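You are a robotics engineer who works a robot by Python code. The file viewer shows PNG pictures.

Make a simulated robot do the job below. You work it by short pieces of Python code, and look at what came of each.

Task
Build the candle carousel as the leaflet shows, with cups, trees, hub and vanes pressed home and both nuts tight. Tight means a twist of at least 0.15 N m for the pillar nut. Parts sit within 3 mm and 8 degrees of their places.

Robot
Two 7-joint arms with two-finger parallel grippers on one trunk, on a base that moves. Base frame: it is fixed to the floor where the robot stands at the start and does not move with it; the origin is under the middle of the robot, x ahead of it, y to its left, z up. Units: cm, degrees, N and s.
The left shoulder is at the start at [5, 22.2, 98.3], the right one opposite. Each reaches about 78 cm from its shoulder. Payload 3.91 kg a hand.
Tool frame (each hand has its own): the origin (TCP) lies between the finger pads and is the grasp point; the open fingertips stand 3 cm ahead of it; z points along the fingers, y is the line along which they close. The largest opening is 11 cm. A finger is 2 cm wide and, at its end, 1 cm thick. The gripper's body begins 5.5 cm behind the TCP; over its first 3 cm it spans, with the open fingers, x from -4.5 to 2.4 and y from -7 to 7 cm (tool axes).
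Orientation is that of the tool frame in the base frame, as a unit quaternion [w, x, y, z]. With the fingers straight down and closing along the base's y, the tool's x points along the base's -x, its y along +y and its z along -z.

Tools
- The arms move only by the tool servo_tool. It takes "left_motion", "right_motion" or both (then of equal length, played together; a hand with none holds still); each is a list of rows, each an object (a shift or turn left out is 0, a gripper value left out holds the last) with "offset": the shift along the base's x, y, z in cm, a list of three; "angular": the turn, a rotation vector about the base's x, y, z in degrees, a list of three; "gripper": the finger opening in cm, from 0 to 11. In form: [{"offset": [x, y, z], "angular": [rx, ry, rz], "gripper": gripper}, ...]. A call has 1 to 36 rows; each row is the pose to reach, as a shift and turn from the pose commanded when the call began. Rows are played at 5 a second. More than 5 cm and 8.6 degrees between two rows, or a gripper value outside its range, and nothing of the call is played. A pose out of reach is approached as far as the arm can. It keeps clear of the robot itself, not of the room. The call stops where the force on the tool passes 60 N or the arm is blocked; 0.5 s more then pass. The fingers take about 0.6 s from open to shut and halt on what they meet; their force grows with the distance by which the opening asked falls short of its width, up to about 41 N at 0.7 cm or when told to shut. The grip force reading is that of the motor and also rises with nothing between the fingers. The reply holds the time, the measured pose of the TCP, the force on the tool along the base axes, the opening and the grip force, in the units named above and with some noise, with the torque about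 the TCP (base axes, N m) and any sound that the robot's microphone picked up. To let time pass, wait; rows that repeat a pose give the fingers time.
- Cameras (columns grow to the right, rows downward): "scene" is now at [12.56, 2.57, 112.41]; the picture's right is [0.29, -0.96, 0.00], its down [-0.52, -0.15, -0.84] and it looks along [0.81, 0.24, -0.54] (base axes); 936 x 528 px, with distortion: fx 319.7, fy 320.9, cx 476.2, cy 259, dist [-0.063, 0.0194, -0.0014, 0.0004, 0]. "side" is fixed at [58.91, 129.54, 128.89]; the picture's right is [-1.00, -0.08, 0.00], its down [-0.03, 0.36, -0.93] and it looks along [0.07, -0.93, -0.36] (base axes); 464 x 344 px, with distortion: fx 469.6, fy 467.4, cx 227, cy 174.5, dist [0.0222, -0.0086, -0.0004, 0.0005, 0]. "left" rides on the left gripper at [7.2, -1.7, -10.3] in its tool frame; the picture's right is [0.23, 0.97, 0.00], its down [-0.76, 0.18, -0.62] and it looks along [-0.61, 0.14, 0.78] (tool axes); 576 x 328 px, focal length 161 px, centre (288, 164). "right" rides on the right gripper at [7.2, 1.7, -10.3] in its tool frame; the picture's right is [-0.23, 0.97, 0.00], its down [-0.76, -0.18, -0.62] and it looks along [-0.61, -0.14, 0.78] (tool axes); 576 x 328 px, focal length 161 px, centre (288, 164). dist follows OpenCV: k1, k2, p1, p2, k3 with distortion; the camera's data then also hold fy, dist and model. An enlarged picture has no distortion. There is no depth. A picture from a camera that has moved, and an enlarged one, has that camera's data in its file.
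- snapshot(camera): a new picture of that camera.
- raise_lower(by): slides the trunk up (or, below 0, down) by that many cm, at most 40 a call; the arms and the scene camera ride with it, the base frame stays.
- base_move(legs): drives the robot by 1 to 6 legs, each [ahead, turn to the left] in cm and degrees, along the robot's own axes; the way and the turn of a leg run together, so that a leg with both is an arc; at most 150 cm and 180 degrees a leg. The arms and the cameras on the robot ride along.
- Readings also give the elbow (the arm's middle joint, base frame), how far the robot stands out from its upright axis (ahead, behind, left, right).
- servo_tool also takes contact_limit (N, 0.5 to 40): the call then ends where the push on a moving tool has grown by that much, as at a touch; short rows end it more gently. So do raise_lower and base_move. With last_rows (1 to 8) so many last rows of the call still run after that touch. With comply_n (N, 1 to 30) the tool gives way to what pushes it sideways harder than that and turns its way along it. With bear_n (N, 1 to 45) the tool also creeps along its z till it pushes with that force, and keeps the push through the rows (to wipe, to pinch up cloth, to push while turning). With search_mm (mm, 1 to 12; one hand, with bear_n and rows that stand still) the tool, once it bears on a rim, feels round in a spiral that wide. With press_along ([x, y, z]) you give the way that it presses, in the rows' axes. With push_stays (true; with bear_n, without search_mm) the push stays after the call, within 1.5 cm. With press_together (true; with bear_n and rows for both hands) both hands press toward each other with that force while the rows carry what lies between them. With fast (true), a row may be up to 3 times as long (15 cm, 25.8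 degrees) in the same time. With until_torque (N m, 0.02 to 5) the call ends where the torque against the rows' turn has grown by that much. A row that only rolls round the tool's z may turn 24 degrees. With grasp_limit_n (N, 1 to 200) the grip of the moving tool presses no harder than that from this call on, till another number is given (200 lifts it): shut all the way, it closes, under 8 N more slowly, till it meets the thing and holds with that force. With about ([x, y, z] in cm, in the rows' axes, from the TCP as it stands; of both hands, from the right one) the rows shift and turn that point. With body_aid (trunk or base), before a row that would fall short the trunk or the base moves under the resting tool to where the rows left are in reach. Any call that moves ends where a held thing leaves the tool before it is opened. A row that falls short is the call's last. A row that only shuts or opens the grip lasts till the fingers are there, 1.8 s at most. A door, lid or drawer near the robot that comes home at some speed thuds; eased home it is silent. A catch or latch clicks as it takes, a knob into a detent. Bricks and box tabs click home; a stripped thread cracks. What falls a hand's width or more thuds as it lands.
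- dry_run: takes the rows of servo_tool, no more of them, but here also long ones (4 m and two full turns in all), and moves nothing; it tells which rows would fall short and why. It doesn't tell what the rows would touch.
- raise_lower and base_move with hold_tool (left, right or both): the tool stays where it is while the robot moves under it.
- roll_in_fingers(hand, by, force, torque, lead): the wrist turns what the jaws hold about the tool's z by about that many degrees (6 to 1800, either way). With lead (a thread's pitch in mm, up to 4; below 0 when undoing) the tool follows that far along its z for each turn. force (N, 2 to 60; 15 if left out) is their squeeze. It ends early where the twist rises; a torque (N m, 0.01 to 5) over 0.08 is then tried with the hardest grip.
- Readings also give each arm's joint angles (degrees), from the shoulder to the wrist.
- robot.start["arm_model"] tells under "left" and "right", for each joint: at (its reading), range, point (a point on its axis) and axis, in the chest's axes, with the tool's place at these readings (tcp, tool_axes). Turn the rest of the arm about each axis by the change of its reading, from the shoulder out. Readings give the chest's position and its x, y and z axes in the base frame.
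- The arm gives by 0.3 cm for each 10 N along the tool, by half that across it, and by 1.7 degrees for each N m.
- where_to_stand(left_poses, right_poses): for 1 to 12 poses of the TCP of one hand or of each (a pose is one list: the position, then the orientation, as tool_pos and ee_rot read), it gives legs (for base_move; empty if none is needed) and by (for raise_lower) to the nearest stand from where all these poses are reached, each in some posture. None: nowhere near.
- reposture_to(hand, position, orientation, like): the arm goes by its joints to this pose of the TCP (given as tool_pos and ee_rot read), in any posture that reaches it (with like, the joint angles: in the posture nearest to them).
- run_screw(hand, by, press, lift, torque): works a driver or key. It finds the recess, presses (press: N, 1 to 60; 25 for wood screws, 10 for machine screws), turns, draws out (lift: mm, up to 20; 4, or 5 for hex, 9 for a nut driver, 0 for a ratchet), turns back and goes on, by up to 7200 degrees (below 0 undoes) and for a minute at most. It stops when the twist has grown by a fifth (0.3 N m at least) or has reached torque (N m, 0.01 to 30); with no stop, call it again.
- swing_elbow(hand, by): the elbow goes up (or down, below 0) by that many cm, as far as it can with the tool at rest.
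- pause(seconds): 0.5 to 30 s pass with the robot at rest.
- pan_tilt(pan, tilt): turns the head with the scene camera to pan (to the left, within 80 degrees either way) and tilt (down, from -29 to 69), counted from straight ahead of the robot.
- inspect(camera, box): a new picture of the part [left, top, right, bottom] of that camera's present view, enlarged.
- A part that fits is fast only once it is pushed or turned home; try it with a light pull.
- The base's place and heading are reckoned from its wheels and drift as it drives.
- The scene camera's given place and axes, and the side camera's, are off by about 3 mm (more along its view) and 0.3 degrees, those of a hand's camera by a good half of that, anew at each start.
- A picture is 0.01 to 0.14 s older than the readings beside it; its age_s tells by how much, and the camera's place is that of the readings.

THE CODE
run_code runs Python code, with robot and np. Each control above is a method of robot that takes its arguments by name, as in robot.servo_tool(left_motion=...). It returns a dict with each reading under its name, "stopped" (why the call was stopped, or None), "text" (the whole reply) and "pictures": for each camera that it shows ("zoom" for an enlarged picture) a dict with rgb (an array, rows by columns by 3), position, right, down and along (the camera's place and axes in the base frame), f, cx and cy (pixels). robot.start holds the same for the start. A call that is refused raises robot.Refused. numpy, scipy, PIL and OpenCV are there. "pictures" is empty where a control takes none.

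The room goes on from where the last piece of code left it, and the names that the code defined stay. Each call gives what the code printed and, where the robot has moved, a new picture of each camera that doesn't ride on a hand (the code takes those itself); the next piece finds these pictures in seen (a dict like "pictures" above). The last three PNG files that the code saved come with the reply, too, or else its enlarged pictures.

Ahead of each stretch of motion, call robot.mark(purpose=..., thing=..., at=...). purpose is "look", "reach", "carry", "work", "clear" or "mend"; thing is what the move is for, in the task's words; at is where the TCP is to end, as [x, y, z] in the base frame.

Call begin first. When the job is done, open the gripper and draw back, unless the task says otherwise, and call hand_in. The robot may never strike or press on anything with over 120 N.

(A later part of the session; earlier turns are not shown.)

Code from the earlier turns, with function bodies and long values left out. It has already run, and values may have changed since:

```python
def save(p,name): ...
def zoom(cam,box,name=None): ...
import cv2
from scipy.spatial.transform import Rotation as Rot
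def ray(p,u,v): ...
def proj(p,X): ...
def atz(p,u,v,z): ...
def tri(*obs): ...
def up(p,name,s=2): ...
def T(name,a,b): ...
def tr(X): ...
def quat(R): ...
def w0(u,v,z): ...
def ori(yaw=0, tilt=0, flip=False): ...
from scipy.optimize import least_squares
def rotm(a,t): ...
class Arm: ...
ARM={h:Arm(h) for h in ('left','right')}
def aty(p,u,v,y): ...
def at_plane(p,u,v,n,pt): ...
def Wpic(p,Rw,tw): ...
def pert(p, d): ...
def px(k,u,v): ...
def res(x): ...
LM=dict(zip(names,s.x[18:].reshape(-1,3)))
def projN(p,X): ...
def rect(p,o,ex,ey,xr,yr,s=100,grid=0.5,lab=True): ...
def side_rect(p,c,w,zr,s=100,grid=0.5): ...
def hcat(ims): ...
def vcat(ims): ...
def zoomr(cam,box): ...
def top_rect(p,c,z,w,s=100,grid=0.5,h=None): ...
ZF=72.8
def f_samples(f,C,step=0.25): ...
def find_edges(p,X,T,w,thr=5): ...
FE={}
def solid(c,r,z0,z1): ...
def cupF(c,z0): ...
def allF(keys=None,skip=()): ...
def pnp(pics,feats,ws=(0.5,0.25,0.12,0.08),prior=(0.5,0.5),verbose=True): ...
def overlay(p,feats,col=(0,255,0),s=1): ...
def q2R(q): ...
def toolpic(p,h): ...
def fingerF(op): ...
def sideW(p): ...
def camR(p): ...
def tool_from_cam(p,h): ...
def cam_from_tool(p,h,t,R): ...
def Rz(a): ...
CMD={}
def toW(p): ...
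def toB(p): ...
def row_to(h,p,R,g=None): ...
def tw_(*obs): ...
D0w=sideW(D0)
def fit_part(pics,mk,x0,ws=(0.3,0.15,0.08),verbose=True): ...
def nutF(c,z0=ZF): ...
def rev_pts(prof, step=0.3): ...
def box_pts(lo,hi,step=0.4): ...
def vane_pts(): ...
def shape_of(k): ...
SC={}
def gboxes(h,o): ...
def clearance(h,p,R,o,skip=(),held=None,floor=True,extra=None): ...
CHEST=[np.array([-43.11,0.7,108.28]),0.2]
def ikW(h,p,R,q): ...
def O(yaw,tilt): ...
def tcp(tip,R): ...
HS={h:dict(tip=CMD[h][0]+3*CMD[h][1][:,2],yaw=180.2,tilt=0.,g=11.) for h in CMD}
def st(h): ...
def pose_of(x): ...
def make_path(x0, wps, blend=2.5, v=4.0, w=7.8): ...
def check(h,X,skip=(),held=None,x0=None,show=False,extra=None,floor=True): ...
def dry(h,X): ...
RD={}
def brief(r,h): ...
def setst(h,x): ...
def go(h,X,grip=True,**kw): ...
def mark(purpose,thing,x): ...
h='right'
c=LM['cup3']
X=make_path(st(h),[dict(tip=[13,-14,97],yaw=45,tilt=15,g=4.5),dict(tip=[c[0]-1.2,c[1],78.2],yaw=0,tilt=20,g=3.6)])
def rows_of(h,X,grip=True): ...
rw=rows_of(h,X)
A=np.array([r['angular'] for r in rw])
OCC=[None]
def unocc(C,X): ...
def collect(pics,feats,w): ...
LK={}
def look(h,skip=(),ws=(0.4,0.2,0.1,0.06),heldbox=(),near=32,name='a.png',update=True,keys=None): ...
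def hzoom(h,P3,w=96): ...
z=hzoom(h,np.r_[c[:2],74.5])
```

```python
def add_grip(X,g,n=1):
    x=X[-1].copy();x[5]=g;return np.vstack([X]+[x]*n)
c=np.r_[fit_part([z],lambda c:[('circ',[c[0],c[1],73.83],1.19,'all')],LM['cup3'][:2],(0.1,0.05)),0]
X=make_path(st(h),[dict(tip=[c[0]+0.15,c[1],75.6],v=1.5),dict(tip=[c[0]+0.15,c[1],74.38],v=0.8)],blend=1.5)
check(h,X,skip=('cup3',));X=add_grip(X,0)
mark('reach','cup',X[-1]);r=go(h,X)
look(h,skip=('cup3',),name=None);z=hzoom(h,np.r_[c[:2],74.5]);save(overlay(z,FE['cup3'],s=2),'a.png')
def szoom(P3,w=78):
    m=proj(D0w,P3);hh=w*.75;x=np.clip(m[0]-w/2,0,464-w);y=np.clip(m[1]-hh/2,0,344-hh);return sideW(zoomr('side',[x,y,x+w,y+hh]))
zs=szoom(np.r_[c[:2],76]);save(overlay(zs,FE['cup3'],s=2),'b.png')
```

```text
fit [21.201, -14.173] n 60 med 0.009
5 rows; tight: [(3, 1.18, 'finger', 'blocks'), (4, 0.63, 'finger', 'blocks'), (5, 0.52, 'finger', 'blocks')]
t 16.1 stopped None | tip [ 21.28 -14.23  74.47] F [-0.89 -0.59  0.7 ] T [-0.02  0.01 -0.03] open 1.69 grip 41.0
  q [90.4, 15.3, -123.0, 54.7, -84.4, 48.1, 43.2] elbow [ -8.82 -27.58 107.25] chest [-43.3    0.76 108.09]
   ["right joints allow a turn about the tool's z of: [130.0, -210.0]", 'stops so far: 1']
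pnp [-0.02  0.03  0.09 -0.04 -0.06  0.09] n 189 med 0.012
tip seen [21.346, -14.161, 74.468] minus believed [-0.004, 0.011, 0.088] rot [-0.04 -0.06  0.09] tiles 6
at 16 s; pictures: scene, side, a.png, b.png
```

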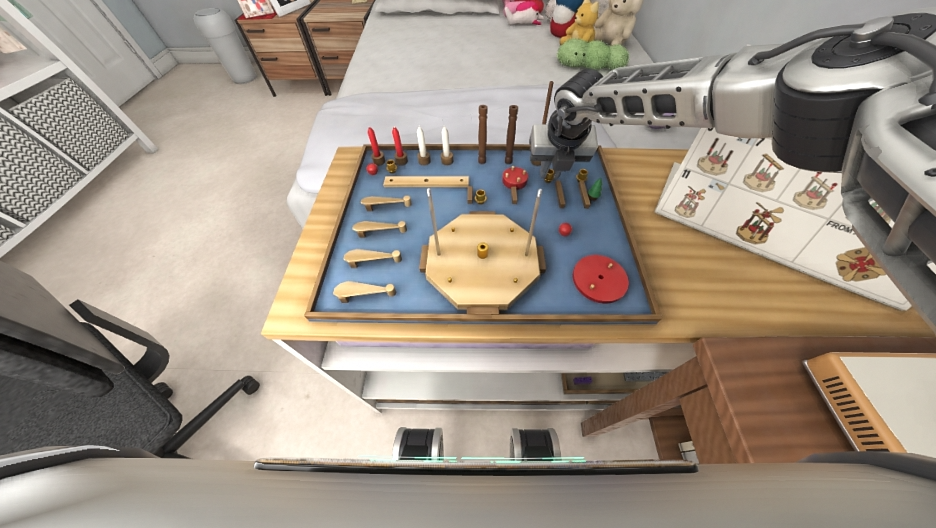

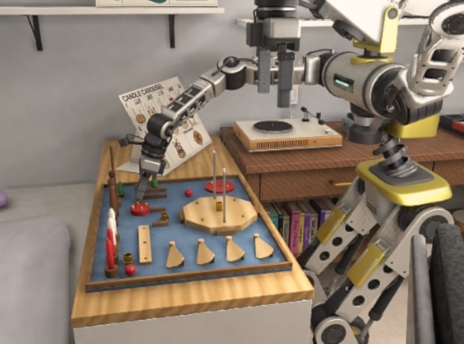

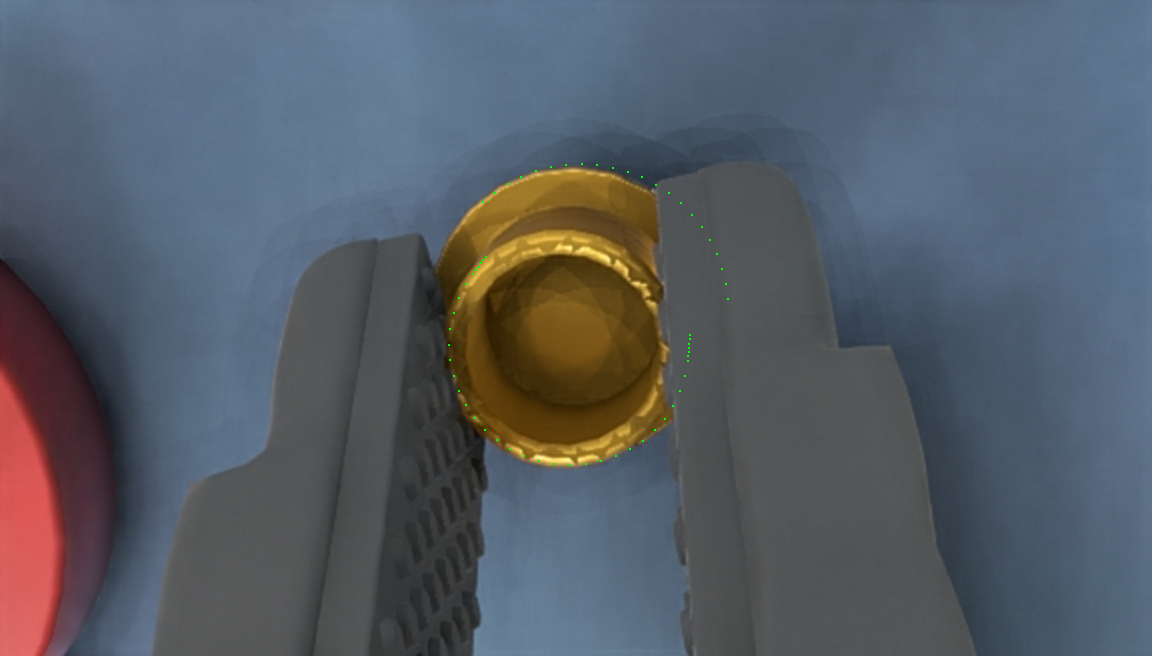

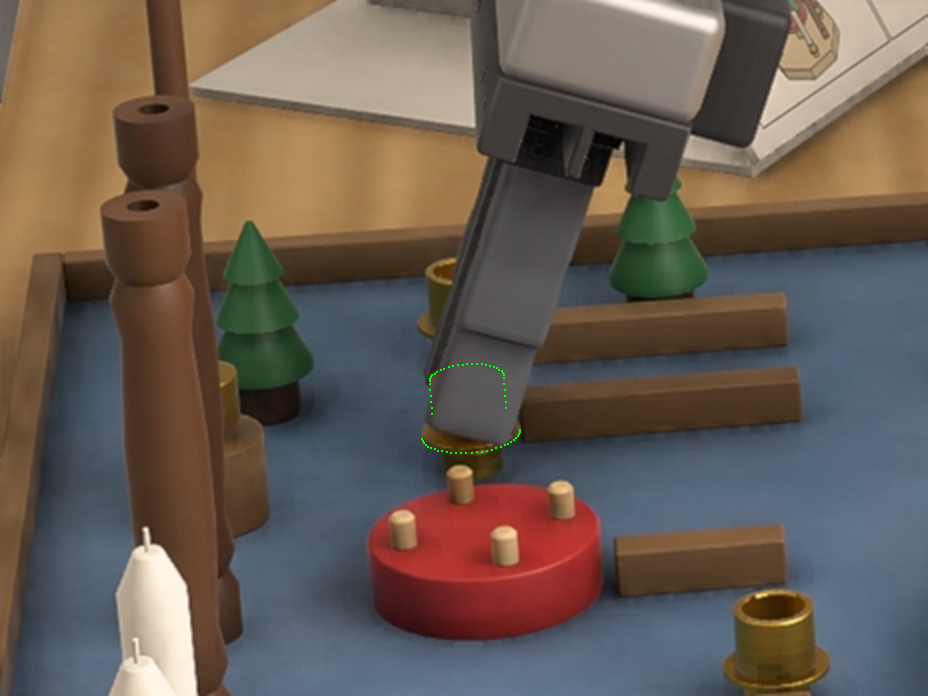

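```python
HELD={}
def set_held(h,name,c3):
    HELD[h]=dict(name=name,pt=LK['R'].T@(np.array(c3)-LK['t']),axis=LK['R'][2].copy(),cloud=(shape_of(name)+c3-LK['t'])@LK['R'])
    SC.pop(name,None);FE.pop(name,None);print('held at (tool)',HELD[h]['pt'])
def tip_for(h,target,yaw,tilt=None):
    R=O(yaw,HS[h]['tilt'] if tilt is None else tilt);return np.array(target,float)-R@(HELD[h]['pt']-[0,0,3])
def held_now(h): return LK['t']+LK['R']@HELD[h]['pt']
def cupTop(c,z0): return [('circ',[c[0],c[1],z0+2.46],0.9,'far'),('circ',[c[0],c[1],z0+1.03],1.19,'near')]
def fit_part(pics,mk,x0,ws=(0.3,0.15,0.08),verbose=True,occ=False):
    x=np.array(x0,float)
    for p in pics: p['_f']=cv2.GaussianBlur(p['rgb'].astype(np.float32),(0,0),0.7)
    for w in ws:
        obs=[]
        for p in pics:
            S=[f_samples(f,p['position'],0.08) for f in mk(x)];X=np.vstack([s[0] for s in S]);T=np.vstack([s[1] for s in S])
            if occ: m=unocc(p['position'],X);X=X[m];T=T[m]
            ok,m,n=find_edges(p,X,T,w);obs.append((X[ok],m[ok],n[ok]))
        k=len(x)
        def r(d):
            dd=np.r_[d,np.zeros(3-k)]
            return np.r_[np.concatenate([((projN(p,X+dd)-m)*n).sum(1)*((X-p['position'])@p['along'])/p['f'] for p,(X,m,n) in zip(pics,obs)]),0.03*d]
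        s=least_squares(r,np.zeros(k),loss='cauchy',f_scale=w/5);x=x+s.x
    if verbose:print('fit',np.round(x,3).tolist(),'n',len(s.fun)-k,'med',round(np.median(np.abs(s.fun[:-k])),3))
    return x
cc=fit_part([z],lambda c:cupTop(c,ZF),c[:2],(0.1,0.05),occ=True)
set_held(h,'cup3',np.r_[cc,ZF])
PEG={'pFL':[5.303,5.303],'pFR':[5.303,-5.303],'pNL':[-5.303,5.303],'pNR':[-5.303,-5.303]}
tg=tip_for(h,PEG['pFL']+[76.0],90)
X=make_path(st(h),[dict(d=[-0.3,0,3.5],v=2),dict(tip=[15,-6,82],yaw=40),dict(tip=tg+[2.0,0,3.5],yaw=90),dict(tip=tg,v=1.5)])
o=check(h,X,held=HELD[h]['cloud']);dry(h,X)
```

```text
fit [21.209, -14.153] n 26 med 0.008
held at (tool) [-0.7  -0.01  4.52]
19 rows; tight: [(1, 0.55, 'held', 'blocks'), (2, 0.89, 'held', 'blocks'), (3, 1.43, 'held', 'blocks'), (18, 0.83, 'held', 'pFL'), (19, 0.67, 'held', 'pFL')]
dry: every row is in reach
at 16 s; pictures: scene, side
```

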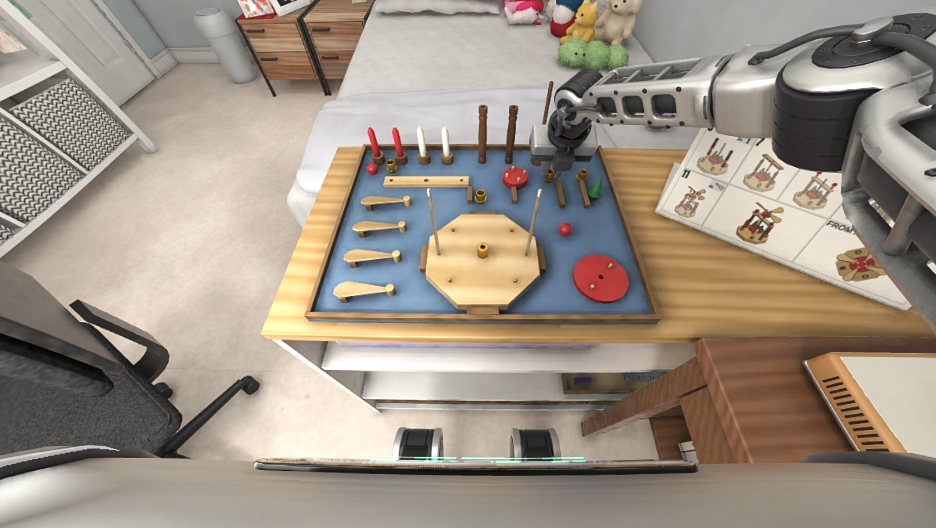

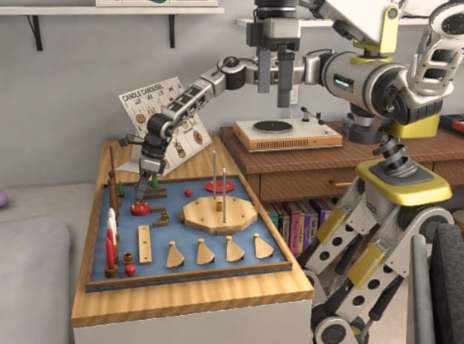

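```python
def run(h,X,purpose,thing,skip=(),minc=0.3,held=True,floor=True,**kw):
    o=check(h,X,skip=skip,held=HELD[h]['cloud'] if (held and h in HELD) else None,floor=floor)
    assert min(a[0] for a in o)>=minc,'too tight'
    r=robot.dry_run(**{h+'_motion':rows_of(h,X)})
    assert 'every row is in reach' in r['text'],r['text']
    mark(purpose,thing,X[-1]);return go(h,X,**kw)
def hbox(h,e,dz=0): return [('held',HELD[h]['pt']+HELD[h]['axis']*dz,np.array(e,float),None)]
X=make_path(st(h),[dict(d=[0,0,3.5],v=2),dict(tip=[15,-6,82],yaw=40),dict(tip=tg+[2.0,0,3.5],yaw=90),dict(tip=tg,v=1.5)])
r=run(h,X,'carry','cup')
look(h,heldbox=hbox(h,[1.3,1.3,1.4],1.2));p_=held_now(h);print('held',p_)
z=hzoom(h,p_+[0,0,1]);cc=fit_part([z],lambda c:cupTop(c,p_[2]),p_[:2],(0.1,0.05),occ=True)
zs=szoom(p_);save(hcat([overlay(z,cupTop(p_,p_[2])+FE['pFL'],s=1.5),overlay(zs,solid(p_,.75,p_[2],p_[2]+.9)+FE['pFL'],s=2)]),'b.png')
```

```text
19 rows; tight: [(1, 0.56, 'held', 'blocks'), (2, 0.92, 'held', 'blocks'), (3, 1.38, 'cam', 'spin'), (18, 0.83, 'held', 'pFL'), (19, 0.67, 'held', 'pFL')]
t 20.4 stopped None | tip [ 5.27  5.34 77.56] F [-0.05 -0.19 -1.1 ] T [-0.03  0.01 -0.01] open 1.69 grip 41.5
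  q [89.1, 12.3, -108.2, 76.5, -75.9, 54.2, -31.1] elbow [ -8.68 -25.64 106.89] chest [-43.32   0.71 108.18]
   ["right joints allow a turn about the tool's z of: [230.0, -140.0]", 'stops so far: 1']
pnp [-0.09 -0.06 -0.07  0.13 -0.32  0.11] n 306 med 0.016
tip seen [5.316, 5.41, 77.586] minus believed [0.003, -0.032, -0.082] rot [ 0.13 -0.32  0.11] tiles 8
held [ 5.32  5.27 75.92]
fit [5.312, 5.265] n 11 med 0.001
at 20 s; pictures: scene, side, a.png, b.png
```

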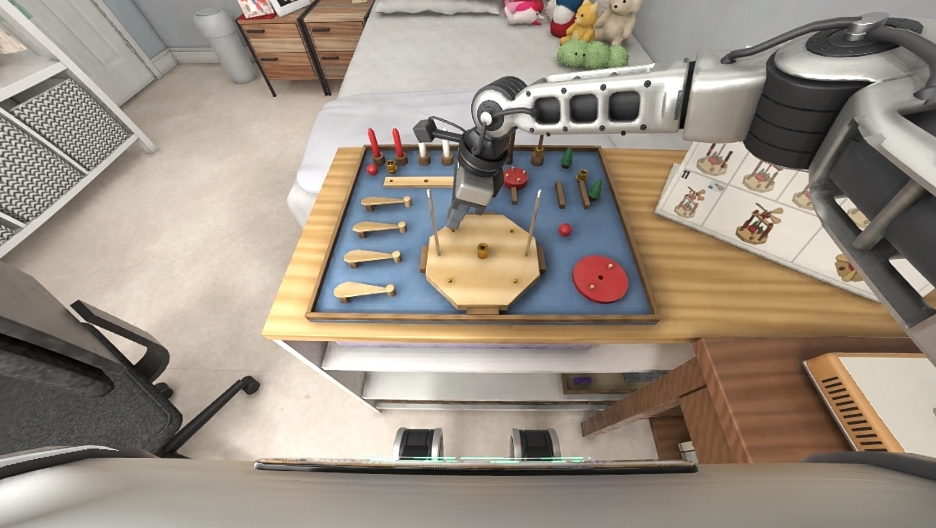

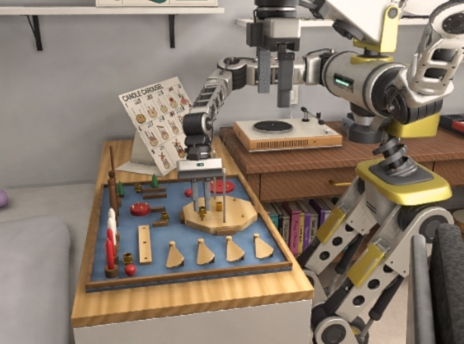

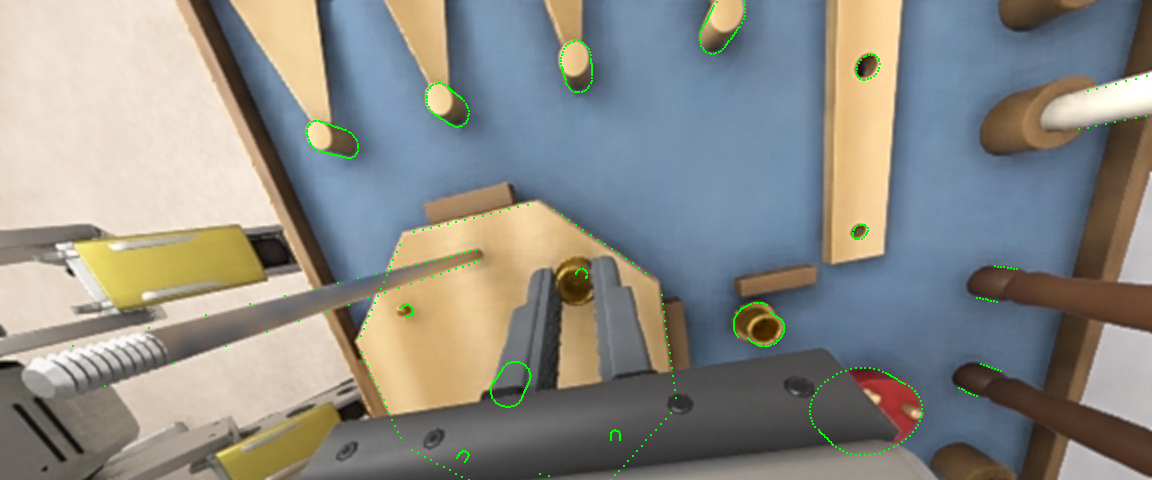

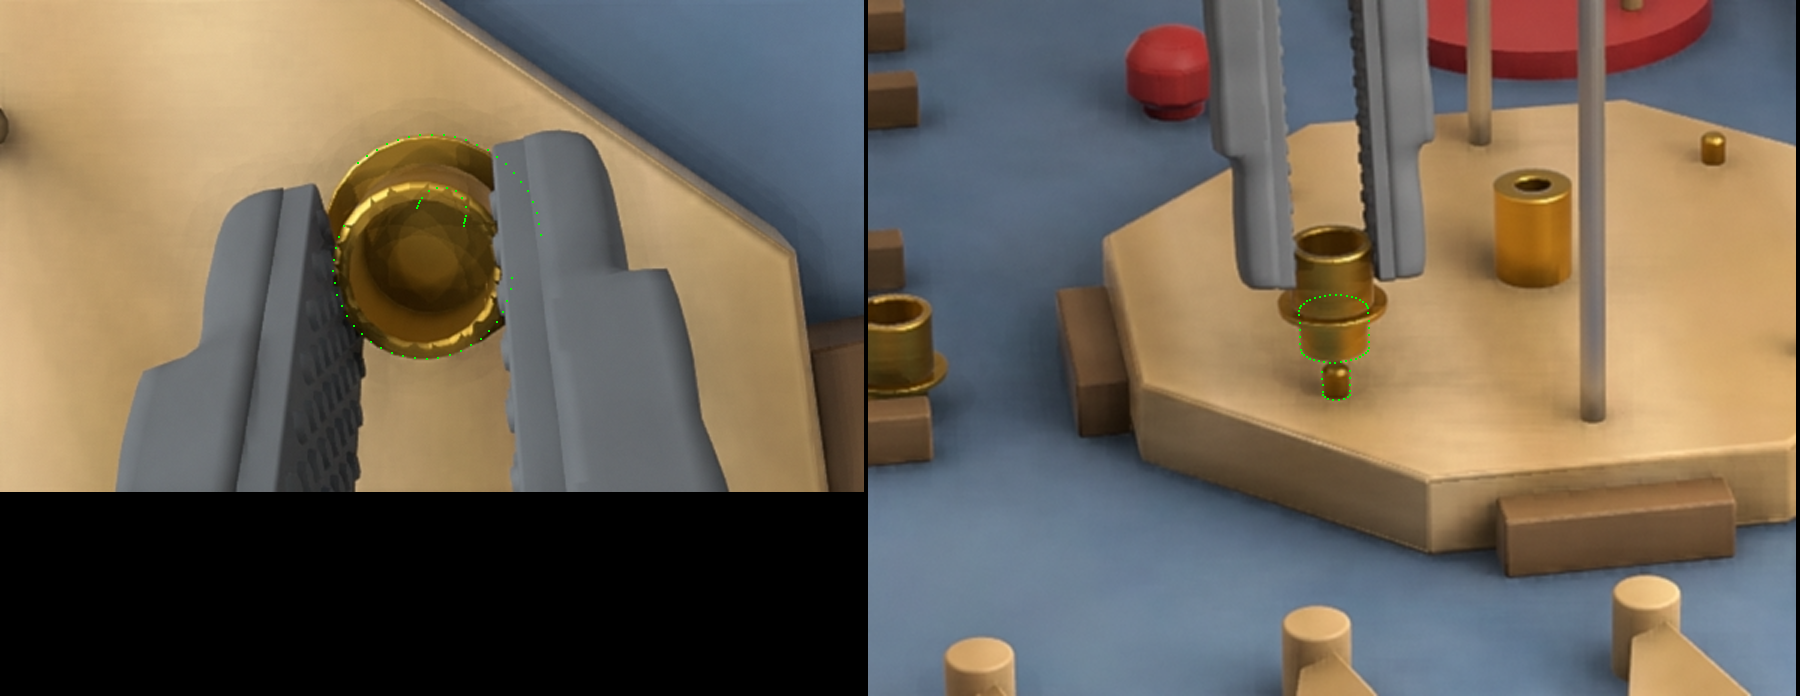

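```python
def down_path(h,target,over=0.0,v=0.25,pre=0.25,hold=2):
    d=np.array(target,float)-held_now(h)
    X=make_path(st(h),[dict(d=[d[0],d[1],-pre],n=1),dict(d=[0,0,d[2]+pre-over],v=v)],blend=1.0)
    return np.vstack([X]+[X[-1]]*hold)
X=down_path(h,PEG['pFL']+[74.8],over=0.3)
mark('work','cup',X[-1]);r=go(h,X,grip=False)
look(h,heldbox=hbox(h,[1.3,1.3,1.4],1.2),name=None,update=False);p_=held_now(h);print('held',p_)
zs=szoom(p_);save(overlay(zs,solid(PEG['pFL'],.75,74.8,75.7),s=2)[150:550,250:700],'b.png')
```

```text
t 22.2 stopped None | tip [ 5.22  5.37 76.47] F [-0.56 -2.44  6.  ] T [-0.01 -0.02  0.02] open 1.69 grip 40.8
  q [87.8, 12.0, -108.7, 75.7, -76.6, 53.2, -31.5] elbow [ -8.84 -25.98 106.54] chest [-43.37   0.69 108.19]
   ["right joints allow a turn about the tool's z of: [230.0, -140.0]", 'heard: snap', 'stops so far: 1']
pnp [-0.13 -0.05  0.32  0.18 -0.41  0.17] n 275 med 0.014
tip seen [5.289, 5.425, 76.465] minus believed [-0.014, -0.013, 0.297] rot [ 0.18 -0.41  0.17] tiles 8
held [ 5.29  5.29 74.8 ]
at 22 s; pictures: scene, side, b.png
```

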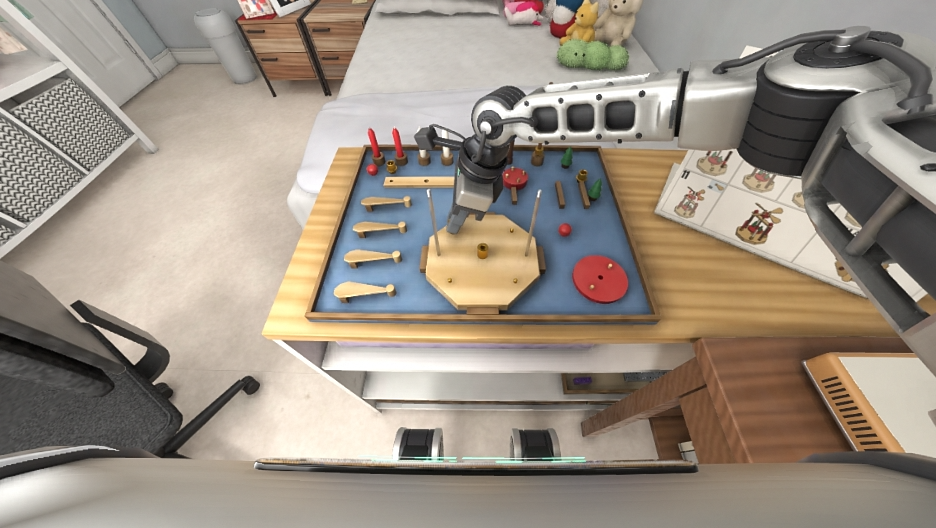

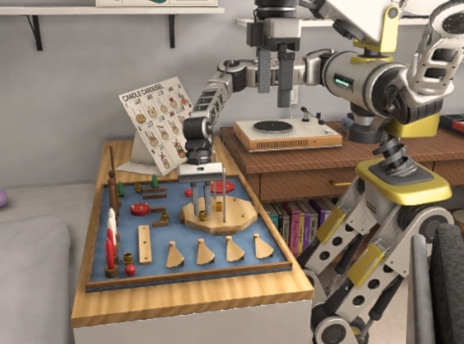

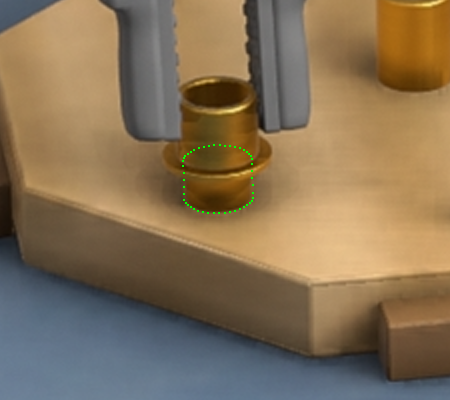

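```python
def placed(h,name,c3,F=None):
    SC[name]=shape_of(name)+np.array(c3);HELD.pop(h,None)
    if F is not None:FE[name]=F
def release_rows(h,g,dz):
    x=st(h);x[2]+=dz;a=x.copy();x[5]=g;return np.array([a,x,x])
def then(X,wps,**kw): return np.vstack([X,make_path(X[-1],wps,**kw)])
placed(h,'cup3',PEG['pFL']+[74.8],cupF(PEG['pFL'],74.8));FE.pop('pFL');SC.pop('pFL')
HS[h]['g']=0.
c=LM['cup4']
def pre(c,yaw,tilt,z,back=1.2):
    return np.r_[np.array(c[:2])-back*np.array([np.cos(np.radians(yaw)),np.sin(np.radians(yaw))]),z]
X0=release_rows(h,3.4,0.3)[1:]
X=then(X0,[dict(d=[0.3,-0.8,3.5],v=2),dict(tip=[14,-6,83],yaw=45),dict(tip=pre(c,-30,16,82,2.2),yaw=-25,tilt=16),dict(tip=pre(c,-30,16,78.2),yaw=-30,v=2)])
HS[h]['g']=1.8
o=check(h,X,skip=('cup3',))
for yaw in (-20,-30,-40):
    R=O(yaw,16);print(yaw,clearance(h,tcp(np.r_[c[:2],74.35],R),R,3.4,skip=('cup4',)))
```

```text
24 rows; tight: [(1, 1.19, 'finger', 'base'), (2, 1.34, 'finger', 'base')]
-20 (1.2, 'finger', 'blocks')
-30 (0.93, 'finger', 'blocks')
-40 (0.62, 'finger', 'blocks')
at 22 s; pictures: none, as the robot has not moved
```

```python
def run2(h,X,k,p1,t1,p2,t2,skip=(),minc=0.3,floor=True):
    # one flowing move, marked by its goal
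    return run(h,X,p2,t2,skip=skip,minc=minc,floor=floor)
X1=then(X0,[dict(d=[0.3,-0.8,3.0],v=2)],blend=1.5)
r=run(h,X1,'clear','cup',skip=('cup3',))
X=make_path(st(h),[dict(tip=[14,-6,83],yaw=45),dict(tip=pre(c,-25,16,82,2.2),yaw=-20,tilt=16),dict(tip=pre(c,-25,16,78.2,1.0),yaw=-25,v=2)])
r=run(h,X,'reach','cup')
look(h);z=hzoom(h,np.r_[c[:2],74.5])
c=np.r_[fit_part([z],lambda c:cupTop(c,ZF),LM['cup4'][:2],(0.1,0.05),occ=True),0]
```

```text
6 rows; tight: [(1, 1.19, 'finger', 'base'), (2, 1.34, 'finger', 'base')]
t 23.7 stopped None | tip [ 5.55  4.56 79.54] F [-0.47  0.54 -0.1 ] T [-0.01  0.   -0.02] open 3.38 grip 0.0
  q [90.8, 14.1, -106.8, 77.6, -74.5, 56.6, -31.7] elbow [ -8.64 -26.62 108.01] chest [-43.33   0.7  108.18]
   ["right joints allow a turn about the tool's z of: [230.0, -140.0]", 'stops so far: 1']
19 rows; tight: []
t 27.9 stopped None | tip [ 20.26 -20.91  78.24] F [ 0.24 -0.27 -0.2 ] T [-0.01  0.02  0.  ] open 3.38 grip 0.0
  q [94.6, 19.7, -123.5, 54.7, -81.4, 58.7, 61.2] elbow [ -9.17 -29.66 109.78] chest [-43.19   0.63 108.7 ]
   ["right joints allow a turn about the tool's z of: [110.0, -230.0]", 'stops so far: 1']
pnp [ 0.02 -0.04 -0.02  0.22  0.07 -0.3 ] n 165 med 0.012
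tip seen [20.365, -20.853, 78.195] minus believed [0.014, 0.035, -0.005] rot [ 0.22  0.07 -0.3 ] tiles 5
fit [21.256, -21.312] n 56 med 0.008
at 28 s; pictures: scene, side, a.png
```

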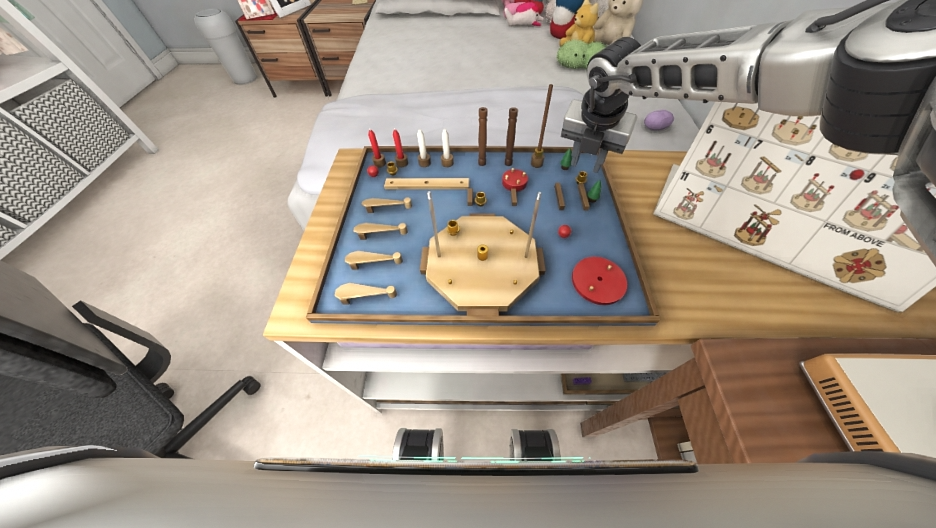

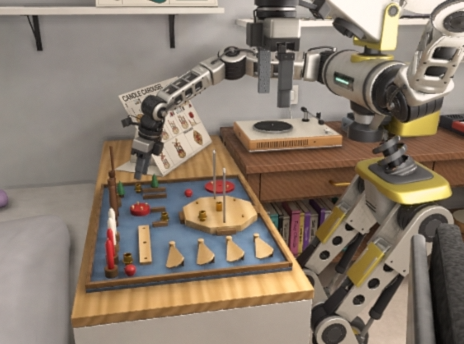

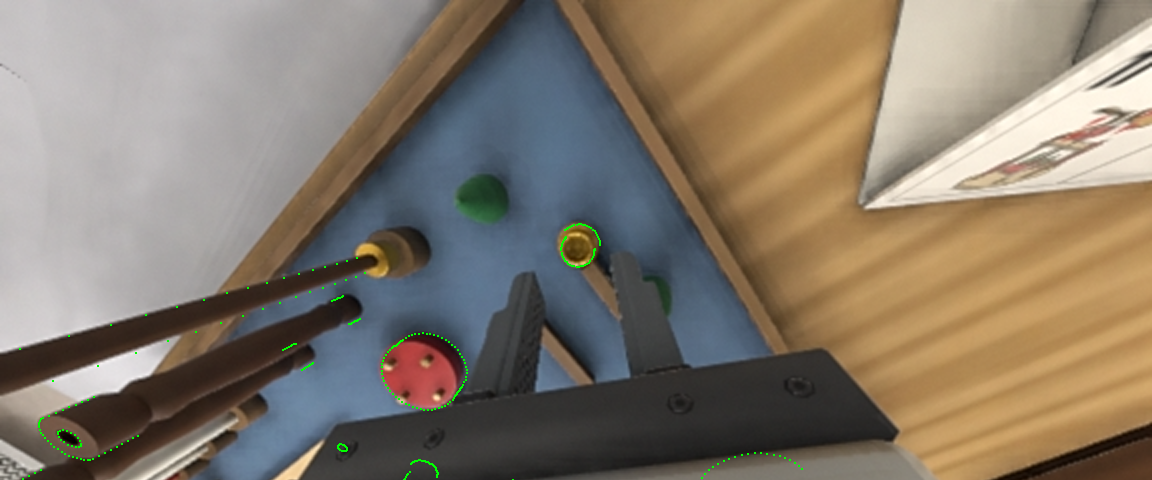

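```python
def ahead(yaw): return np.array([np.cos(np.radians(yaw)),np.sin(np.radians(yaw)),0])
def pick_cup(h,name,c,zt):
    t=np.r_[c[:2],zt]+0.15*ahead(HS[h]['yaw'])
    X=add_grip(make_path(st(h),[dict(tip=t+[0,0,1.2],v=1.5),dict(tip=t,v=0.8)],blend=1.5),0)
    r=run(h,X,'reach','cup',skip=(name,),minc=0.1)
    assert 1.5<r[h+'_opening']<1.9
    look(h,skip=(name,),name=None);z=hzoom(h,np.r_[c[:2],74.5])
    cc=fit_part([z],lambda c:cupTop(c,ZF),c[:2],(0.1,0.05),occ=True);set_held(h,name,np.r_[cc,ZF]);HS[h]['g']=0.
    return overlay(z,cupTop(cc,ZF))
_cl=clearance
def clearance(h,p,R,o,skip=(),held=None,floor=True,extra=None):
    return _cl(h,p,R,max(o,WID.get(h,0)),skip,held,floor,extra)
WID={'right':1.8,'left':1.8}
im1=pick_cup(h,'cup4',c,74.33)
tg=tip_for(h,PEG['pNR']+[76.0],-55)
X=make_path(st(h),[dict(d=[0,0,3.5],v=2),dict(tip=[15,-17,83],yaw=-30),dict(tip=[-2,-17,82],yaw=-40),dict(tip=[-9,-11,81],yaw=-55),dict(tip=tg+[-1.0,-0.5,2.5]),dict(tip=tg,v=1.5)])
o=check(h,X,held=HELD[h]['cloud'])
X2=make_path(st(h),[dict(d=[0,0,3.5],v=2),dict(tip=[14,-14,85],yaw=-35),dict(tip=[2,-2.5,86],yaw=-55),dict(tip=tg+[0,0.5,6]),dict(tip=tg,v=1.8)])
o=check(h,X2,held=HELD[h]['cloud']);save(im1,'a.png')
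```

```text
6 rows; tight: [(4, 1.17, 'finger', 'blocks'), (5, 1.12, 'finger', 'blocks'), (6, 0.48, 'finger', 'blocks')]
t 29.7 stopped None | tip [ 21.29 -21.56  74.39] F [-0.15 -1.31  0.  ] T [0.   0.   0.01] open 1.59 grip 41.7
  q [88.3, 16.7, -122.7, 45.6, -81.0, 56.1, 56.7] elbow [ -9.11 -28.23 106.64] chest [-43.19   0.62 108.7 ]
   ["right joints allow a turn about the tool's z of: [120.0, -230.0]", 'stops so far: 1']
pnp [ 0.   -0.06  0.01  0.01  0.    0.02] n 56 med 0.007
tip seen [21.391, -21.436, 74.341] minus believed [-0.0, -0.06, 0.011] rot [0.01 0.   0.02] tiles 2
fit [21.266, -21.378] n 23 med 0.005
held at (tool) [-0.56  0.    4.44]
17 rows; tight: [(1, 0.22, 'held', 'blocks'), (2, 0.64, 'held', 'blocks'), (3, 1.32, 'held', 'blocks'), (10, 0.67, 'body', 'rodR'), (11, 1.29, 'body', 'rodR'), (16, 0.85, 'held', 'pNR'), (17, 0.67, 'held', 'pNR')]
17 rows; tight: [(1, 0.22, 'held', 'blocks'), (2, 0.64, 'held', 'blocks'), (3, 1.41, 'held', 'blocks'), (11, 1.39, 'finger', 'rodR'), (16, 0.98, 'held', 'pNR'), (17, 0.67, 'held', 'pNR')]
at 30 s; pictures: scene, side, a.png
```

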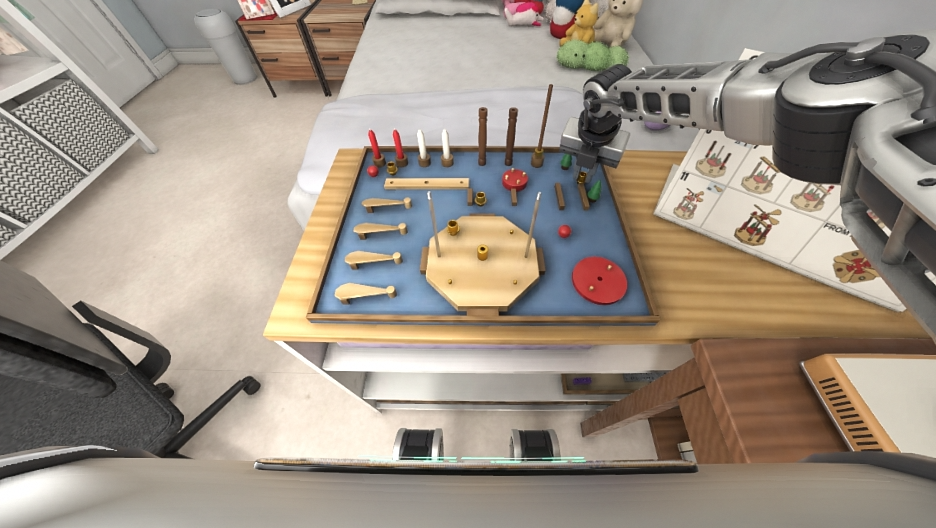

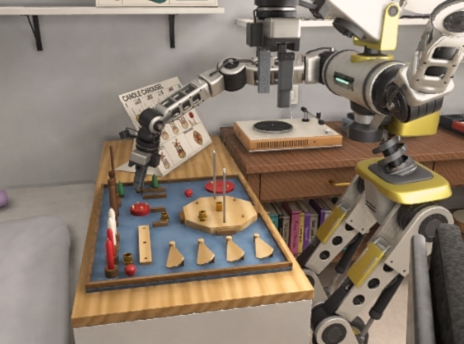

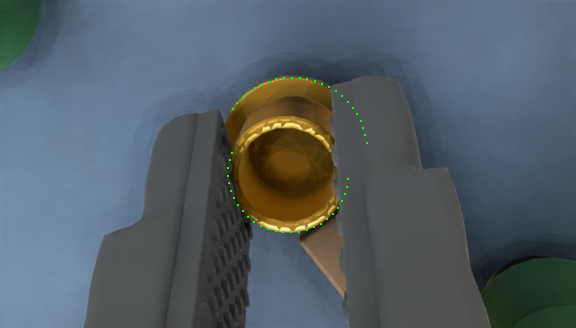

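```python
def hover_check(h,target,F,box,name=None):
    look(h,heldbox=hbox(h,*box),name=None);p_=held_now(h);print('held',np.round(p_,3).tolist(),'off',np.round(p_[:2]-target[:2],3).tolist());return p_
def press_cup(h,peg):
    p_=hover_check(h,PEG[peg],None,([1.3,1.3,1.4],1.2))
    z=hzoom(h,p_+[0,0,1]);cc=fit_part([z],lambda c:cupTop(c,p_[2]),p_[:2],(0.1,0.05),occ=True)
    assert np.linalg.norm(cc-p_[:2])<0.05 and np.linalg.norm(p_[:2]-PEG[peg])<0.25
    X=down_path(h,PEG[peg]+[74.8],over=0.4)
    mark('work','cup',X[-1]);r=go(h,X,grip=False)
    look(h,heldbox=hbox(h,[1.3,1.3,1.4],1.2),name=None,update=False);p_=held_now(h);print('held',p_)
    zs=szoom(p_);save(hcat([overlay(LK['full'],LK['feats']),overlay(zs,solid(PEG[peg],.75,74.8,75.7),s=2)[150:550,250:700]]),'b.png')
X2=make_path(st(h),[dict(d=[0.1,0,3.5],v=2),dict(tip=[15,-13,85],yaw=-35),dict(tip=[3,-1.5,86],yaw=-55),dict(tip=tg+[0,1.0,6]),dict(tip=tg,v=1.8)])
r=run(h,X2,'carry','cup',minc=0.2)
press_cup(h,'pNR')
```

```text
18 rows; tight: [(1, 0.23, 'held', 'blocks'), (2, 0.67, 'held', 'blocks'), (3, 1.33, 'held', 'blocks'), (17, 0.95, 'held', 'pNR'), (18, 0.67, 'held', 'pNR')]
t 33.6 stopped None | tip [-5.33 -5.54 77.61] F [ 0.78  0.2  -0.5 ] T [-0.01  0.02  0.02] open 1.59 grip 41.3
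  q [111.4, 4.3, -130.9, 108.9, -87.6, 61.2, 152.6] elbow [ -9.64 -22.09 118.06] chest [-43.2    0.76 108.22]
   ["right joints allow a turn about the tool's z of: [20.0, -320.0]", 'stops so far: 1']
pnp [0.04 0.01 0.01 0.15 0.17 0.18] n 300 med 0.013
tip seen [-5.236, -5.369, 77.564] minus believed [-0.013, 0.046, 0.023] rot [0.15 0.17 0.18] tiles 7
held [-5.32, -5.254, 76.024] off [-0.017, 0.049]
fit [-5.271, -5.328] n 11 med 0.005
Traceback (most recent call last):
  File "code42", line 14, in <module>
    press_cup(h,'pNR')
    ~~~~~~~~~^^^^^^^^^
  File "code42", line 7, in press_cup
    assert np.linalg.norm(cc-p_[:2])<0.05 and np.linalg.norm(p_[:2]-PEG[peg])<0.25
           ^^^^^^^^^^^^^^^^^^^^^^^^^^^^^^^^^^^^^^^^^^^^^^^^^^^^^^^^^^^^^^^^^^^^^^^
AssertionError
at 34 s; pictures: scene, side, 164_zoom.png, 165_zoom.png, 166_zoom.png
```

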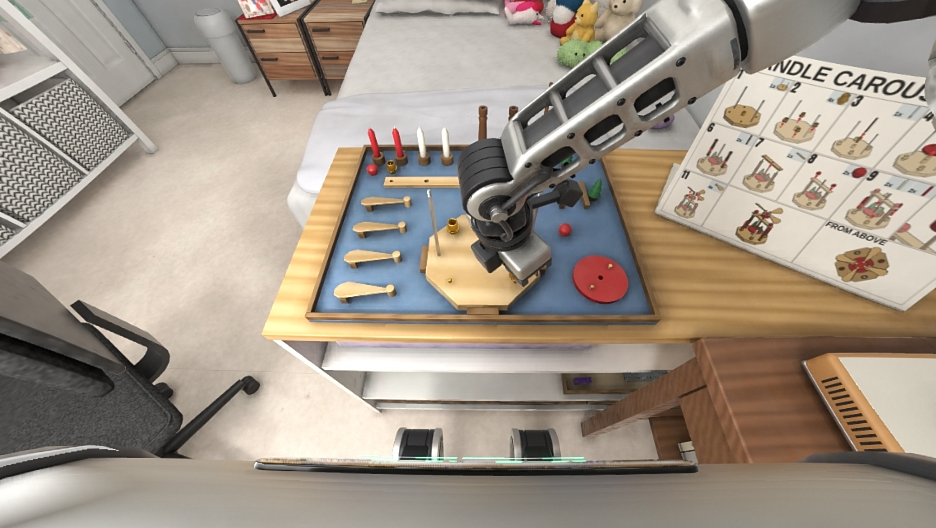

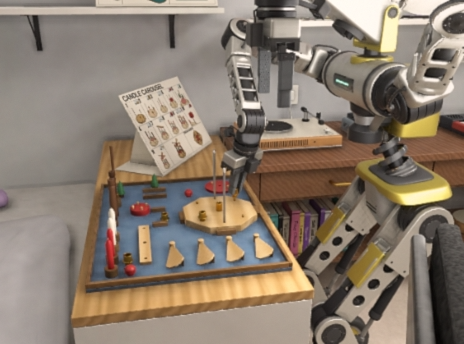

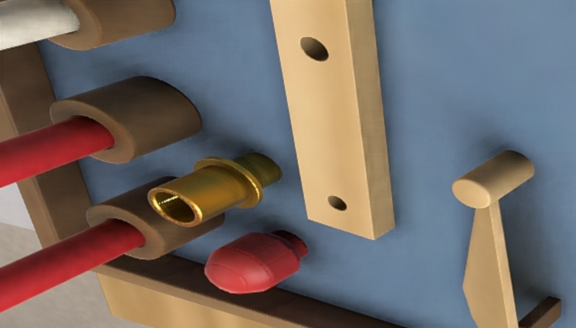

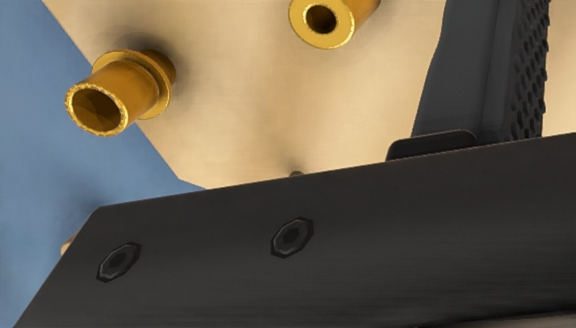

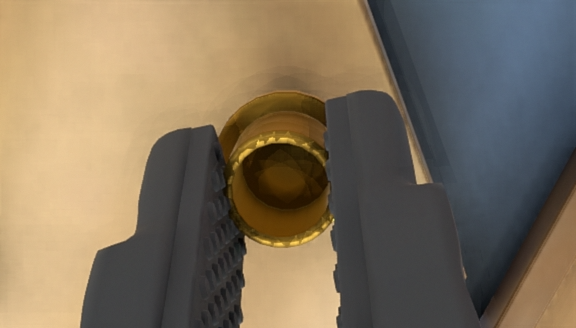

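```python
def nohb(): o=OCC[0];OCC[0]=o[:4]+([],)
nohb();p_=held_now(h);z=hzoom(h,p_+[0,0,1]);cc=fit_part([z],lambda c:cupTop(c,p_[2]),p_[:2],(0.1,0.05),occ=True);print(p_)
zs=szoom(p_);save(hcat([overlay(z,cupTop(p_,p_[2]),s=1.5)[:400,200:650],overlay(zs,solid(p_,.75,p_[2],p_[2]+.9)+FE['pNR'],s=2)[150:550,250:700]]),'b.png')
```

```text
fit [-5.308, -5.248] n 22 med 0.002
[-5.32 -5.25 76.02]
at 34 s; pictures: b.png
```

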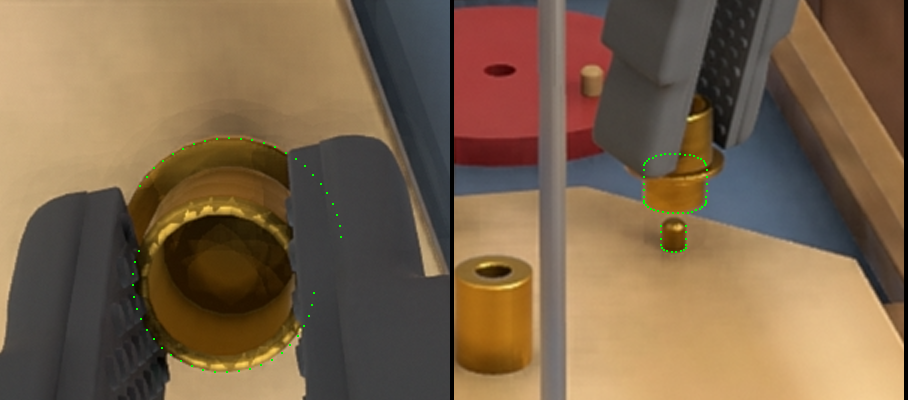

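```python
def press_only(h,peg):
    X=down_path(h,PEG[peg]+[74.8],over=0.4)
    mark('work','cup',X[-1]);r=go(h,X,grip=False)
    look(h,heldbox=hbox(h,[1.3,1.3,1.4],1.2),name=None,update=False);p_=held_now(h);print('held',p_)
    zs=szoom(p_);save(overlay(zs,solid(PEG[peg],.75,74.8,75.7),s=2)[150:550,250:700],'b.png');return r
def press_cup(h,peg):
    p_=hover_check(h,PEG[peg],None,([1.3,1.3,1.4],1.2));nohb()
    z=hzoom(h,p_+[0,0,1]);cc=fit_part([z],lambda c:cupTop(c,p_[2]),p_[:2],(0.1,0.05),occ=True)
    save(overlay(z,cupTop(p_,p_[2])),'a.png')
    assert np.linalg.norm(cc-p_[:2])<0.06 and np.linalg.norm(p_[:2]-PEG[peg])<0.25
    return press_only(h,peg)
r=press_only(h,'pNR')
```

```text
t 35.8 stopped None | tip [-5.42 -5.38 76.33] F [-1.23 -0.7  10.6 ] T [-0.04  0.06  0.04] open 1.59 grip 41.0
  q [107.0, 5.3, -129.7, 107.8, -91.8, 63.5, 153.8] elbow [ -9.38 -22.58 116.02] chest [-43.17   0.65 108.61]
   ["right joints allow a turn about the tool's z of: [20.0, -320.0]", 'heard: snap', 'stops so far: 1']
pnp [-0.    0.01  0.43 -0.   -0.02  0.23] n 261 med 0.015
tip seen [-5.235, -5.416, 76.365] minus believed [-0.016, 0.003, 0.425] rot [-0.   -0.02  0.23] tiles 7
held [-5.31 -5.3  74.82]
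at 36 s; pictures: scene, side, b.png
```

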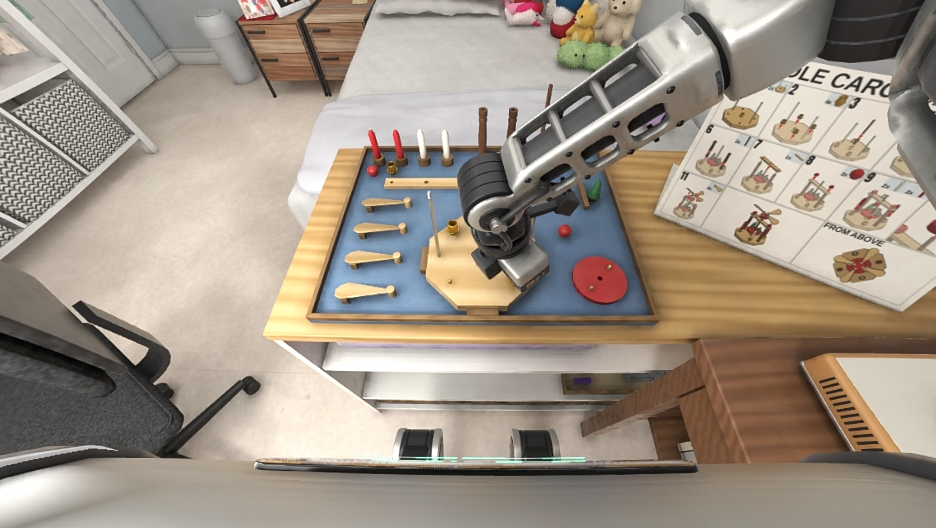

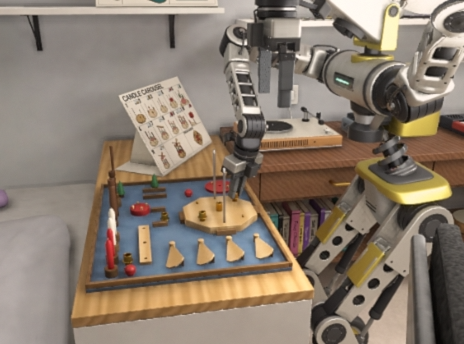

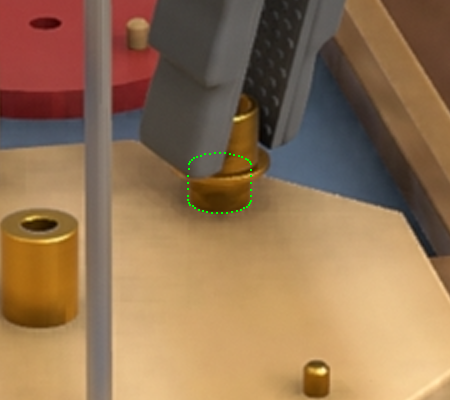

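```python
placed(h,'cup4',PEG['pNR']+[74.8],cupF(PEG['pNR'],74.8));FE.pop('pNR');SC.pop('pNR')
X0=release_rows(h,3.2,0.4)[1:]
X=then(X0,[dict(d=[-0.3,0.6,3.5],v=2),dict(tip=[-6,-5,92],yaw=-45),dict(tip=[17,-20,93],yaw=5,tilt=28)])
r=run(h,X,'clear','cup',skip=('cup4',))
CHEST[0]=np.array([-43.2,0.7,108.4])
qL=np.array(RD['left_joint angles']);print(qL)
for tip,yaw,tilt in (([8,28,106],-25,20),([5,30,108],-25,20),([12,25,106],-25,20)):
    R=O(yaw,tilt);p=tcp(tip,R);q,e=ikW('left',p,R,[100,25,110,70,80,70,-30]);print(q,e)
    p0=ARM['left'].fk(qL)[0]+CHEST[0];out=[]
    for t in np.linspace(0,1,9):
        pp,RR,pts,_=ARM['left'].fk(qL+t*(q-qL),True);pp=pp+CHEST[0];u_=(p-p0)/np.linalg.norm(p-p0);s_=np.clip((pp-p0)@u_,0,np.linalg.norm(p-p0))
        print('  ',pp,'dev',round(np.linalg.norm(pp-p0-s_*u_),1),'elbow',pts[3]+CHEST[0],'z',RR[:,2])
```

```text
17 rows; tight: [(1, 1.08, 'finger', 'base'), (2, 1.27, 'finger', 'base'), (3, 1.47, 'finger', 'base')]
t 39.6 stopped None | tip [ 16.93 -20.01  92.95] F [ 0.3   0.33 -0.3 ] T [-0.02 -0.01  0.01] open 3.19 grip 0.1
  q [114.8, 38.8, -119.4, 88.1, -90.0, 56.9, 45.2] elbow [-15.73 -38.66 117.6 ] chest [-43.27   0.66 108.29]
   ["right joints allow a turn about the tool's z of: [120.0, -210.0]", 'stops so far: 1']
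[ -17.3  133.    32.4   85.   130.5 -100.3   17.8]
[148.11 -18.92 140.84  89.97  53.43  68.2  -69.01] 0.00031521531032133594
   [ -3.09  36.8  115.46] dev 0.0 elbow [-30.32  43.96 128.02] z [ 0. -0. -1.]
   [ -3.86  39.81 133.2 ] dev 18.0 elbow [-37.6   49.52 121.88] z [ 0.8  -0.27 -0.54]
   [-19.62  48.85 149.62] dev 39.8 elbow [-39.03  52.42 112.76] z [ 0.86 -0.28  0.43]
   [-43.41  63.65 147.93] dev 58.3 elbow [-34.03  52.26 105.03] z [0.15 0.07 0.99]
   [-55.21  77.56 125.13] dev 66.9 elbow [-24.95  48.98 102.47] z [-0.56  0.54  0.62]
   [-42.76  81.58  98.31] dev 62.2 elbow [-16.05  42.82 106.54] z [-0.59  0.77 -0.22]
   [-15.82  71.21  87.41] dev 46.2 elbow [-11.61  34.37 115.57] z [-0.09  0.58 -0.81]
   [ 4.48 50.27 95.25] dev 24.5 elbow [-13.84  24.55 125.53] z [ 0.31  0.15 -0.94]
   [  7.17  28.26 108.82] dev 0.2 elbow [-21.8   14.47 131.84] z [ 0.31 -0.15 -0.94]
[151.93 -18.97 137.25  93.77  52.31  71.36 -72.94] 0.00022393941945509892
   [ -3.09  36.8  115.46] dev 0.0 elbow [-30.32  43.96 128.02] z [ 0. -0. -1.]
   [ -3.89  39.71 133.2 ] dev 18.0 elbow [-37.7   49.53 121.87] z [ 0.8  -0.27 -0.54]
   [-19.75  48.38 149.78] dev 39.9 elbow [-39.07  52.42 112.73] z [ 0.85 -0.28  0.44]
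   [-43.86  62.69 148.32] dev 58.4 elbow [-33.9   52.26 105.15] z [0.13 0.06 0.99]
   [-56.09  76.32 125.82] dev 66.9 elbow [-24.72  48.97 102.97] z [-0.6   0.52  0.61]
   [-44.11  80.54  99.45] dev 62.1 elbow [-15.99  42.81 107.54] z [-0.62  0.75 -0.24]
   [-17.78  70.92  89.08] dev 45.6 elbow [-12.03  34.39 116.97] z [-0.11  0.56 -0.82]
   [ 1.86 51.13 97.23] dev 23.6 elbow [-14.93  24.59 126.99] z [ 0.3   0.14 -0.94]
   [  4.17  30.27 110.82] dev 0.2 elbow [-23.46  14.53 132.94] z [ 0.31 -0.15 -0.94]
[143.3  -19.12 142.9   80.03  53.13  68.97 -60.94] 0.0008058146677740006
   [ -3.09  36.8  115.46] dev 0.0 elbow [-30.32  43.96 128.02] z [ 0. -0. -1.]
   [ -3.6   40.38 133.36] dev 18.3 elbow [-37.46  49.53 121.86] z [ 0.8  -0.27 -0.53]
   [-19.17  50.57 149.59] dev 40.2 elbow [-38.95  52.42 112.75] z [ 0.86 -0.25  0.44]
   [-42.25  66.54 147.19] dev 58.5 elbow [-34.14  52.26 104.86] z [0.17 0.13 0.98]
   [-52.63  80.83 123.74] dev 66.8 elbow [-25.19  48.95 101.87] z [-0.51  0.61  0.61]
   [-38.73  84.01  96.89] dev 62.0 elbow [-16.14  42.76 105.33] z [-0.51  0.83 -0.23]
   [-11.04  71.86  86.45] dev 46.2 elbow [-11.16  34.28 113.85] z [-0.02  0.6  -0.8 ]
   [ 9.16 48.92 94.85] dev 25.3 elbow [-12.61  24.42 123.66] z [ 0.34  0.14 -0.93]
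   [ 11.16  25.24 108.82] dev 0.2 elbow [-19.88  14.32 130.31] z [ 0.31 -0.15 -0.94]
at 40 s; pictures: scene, side
```

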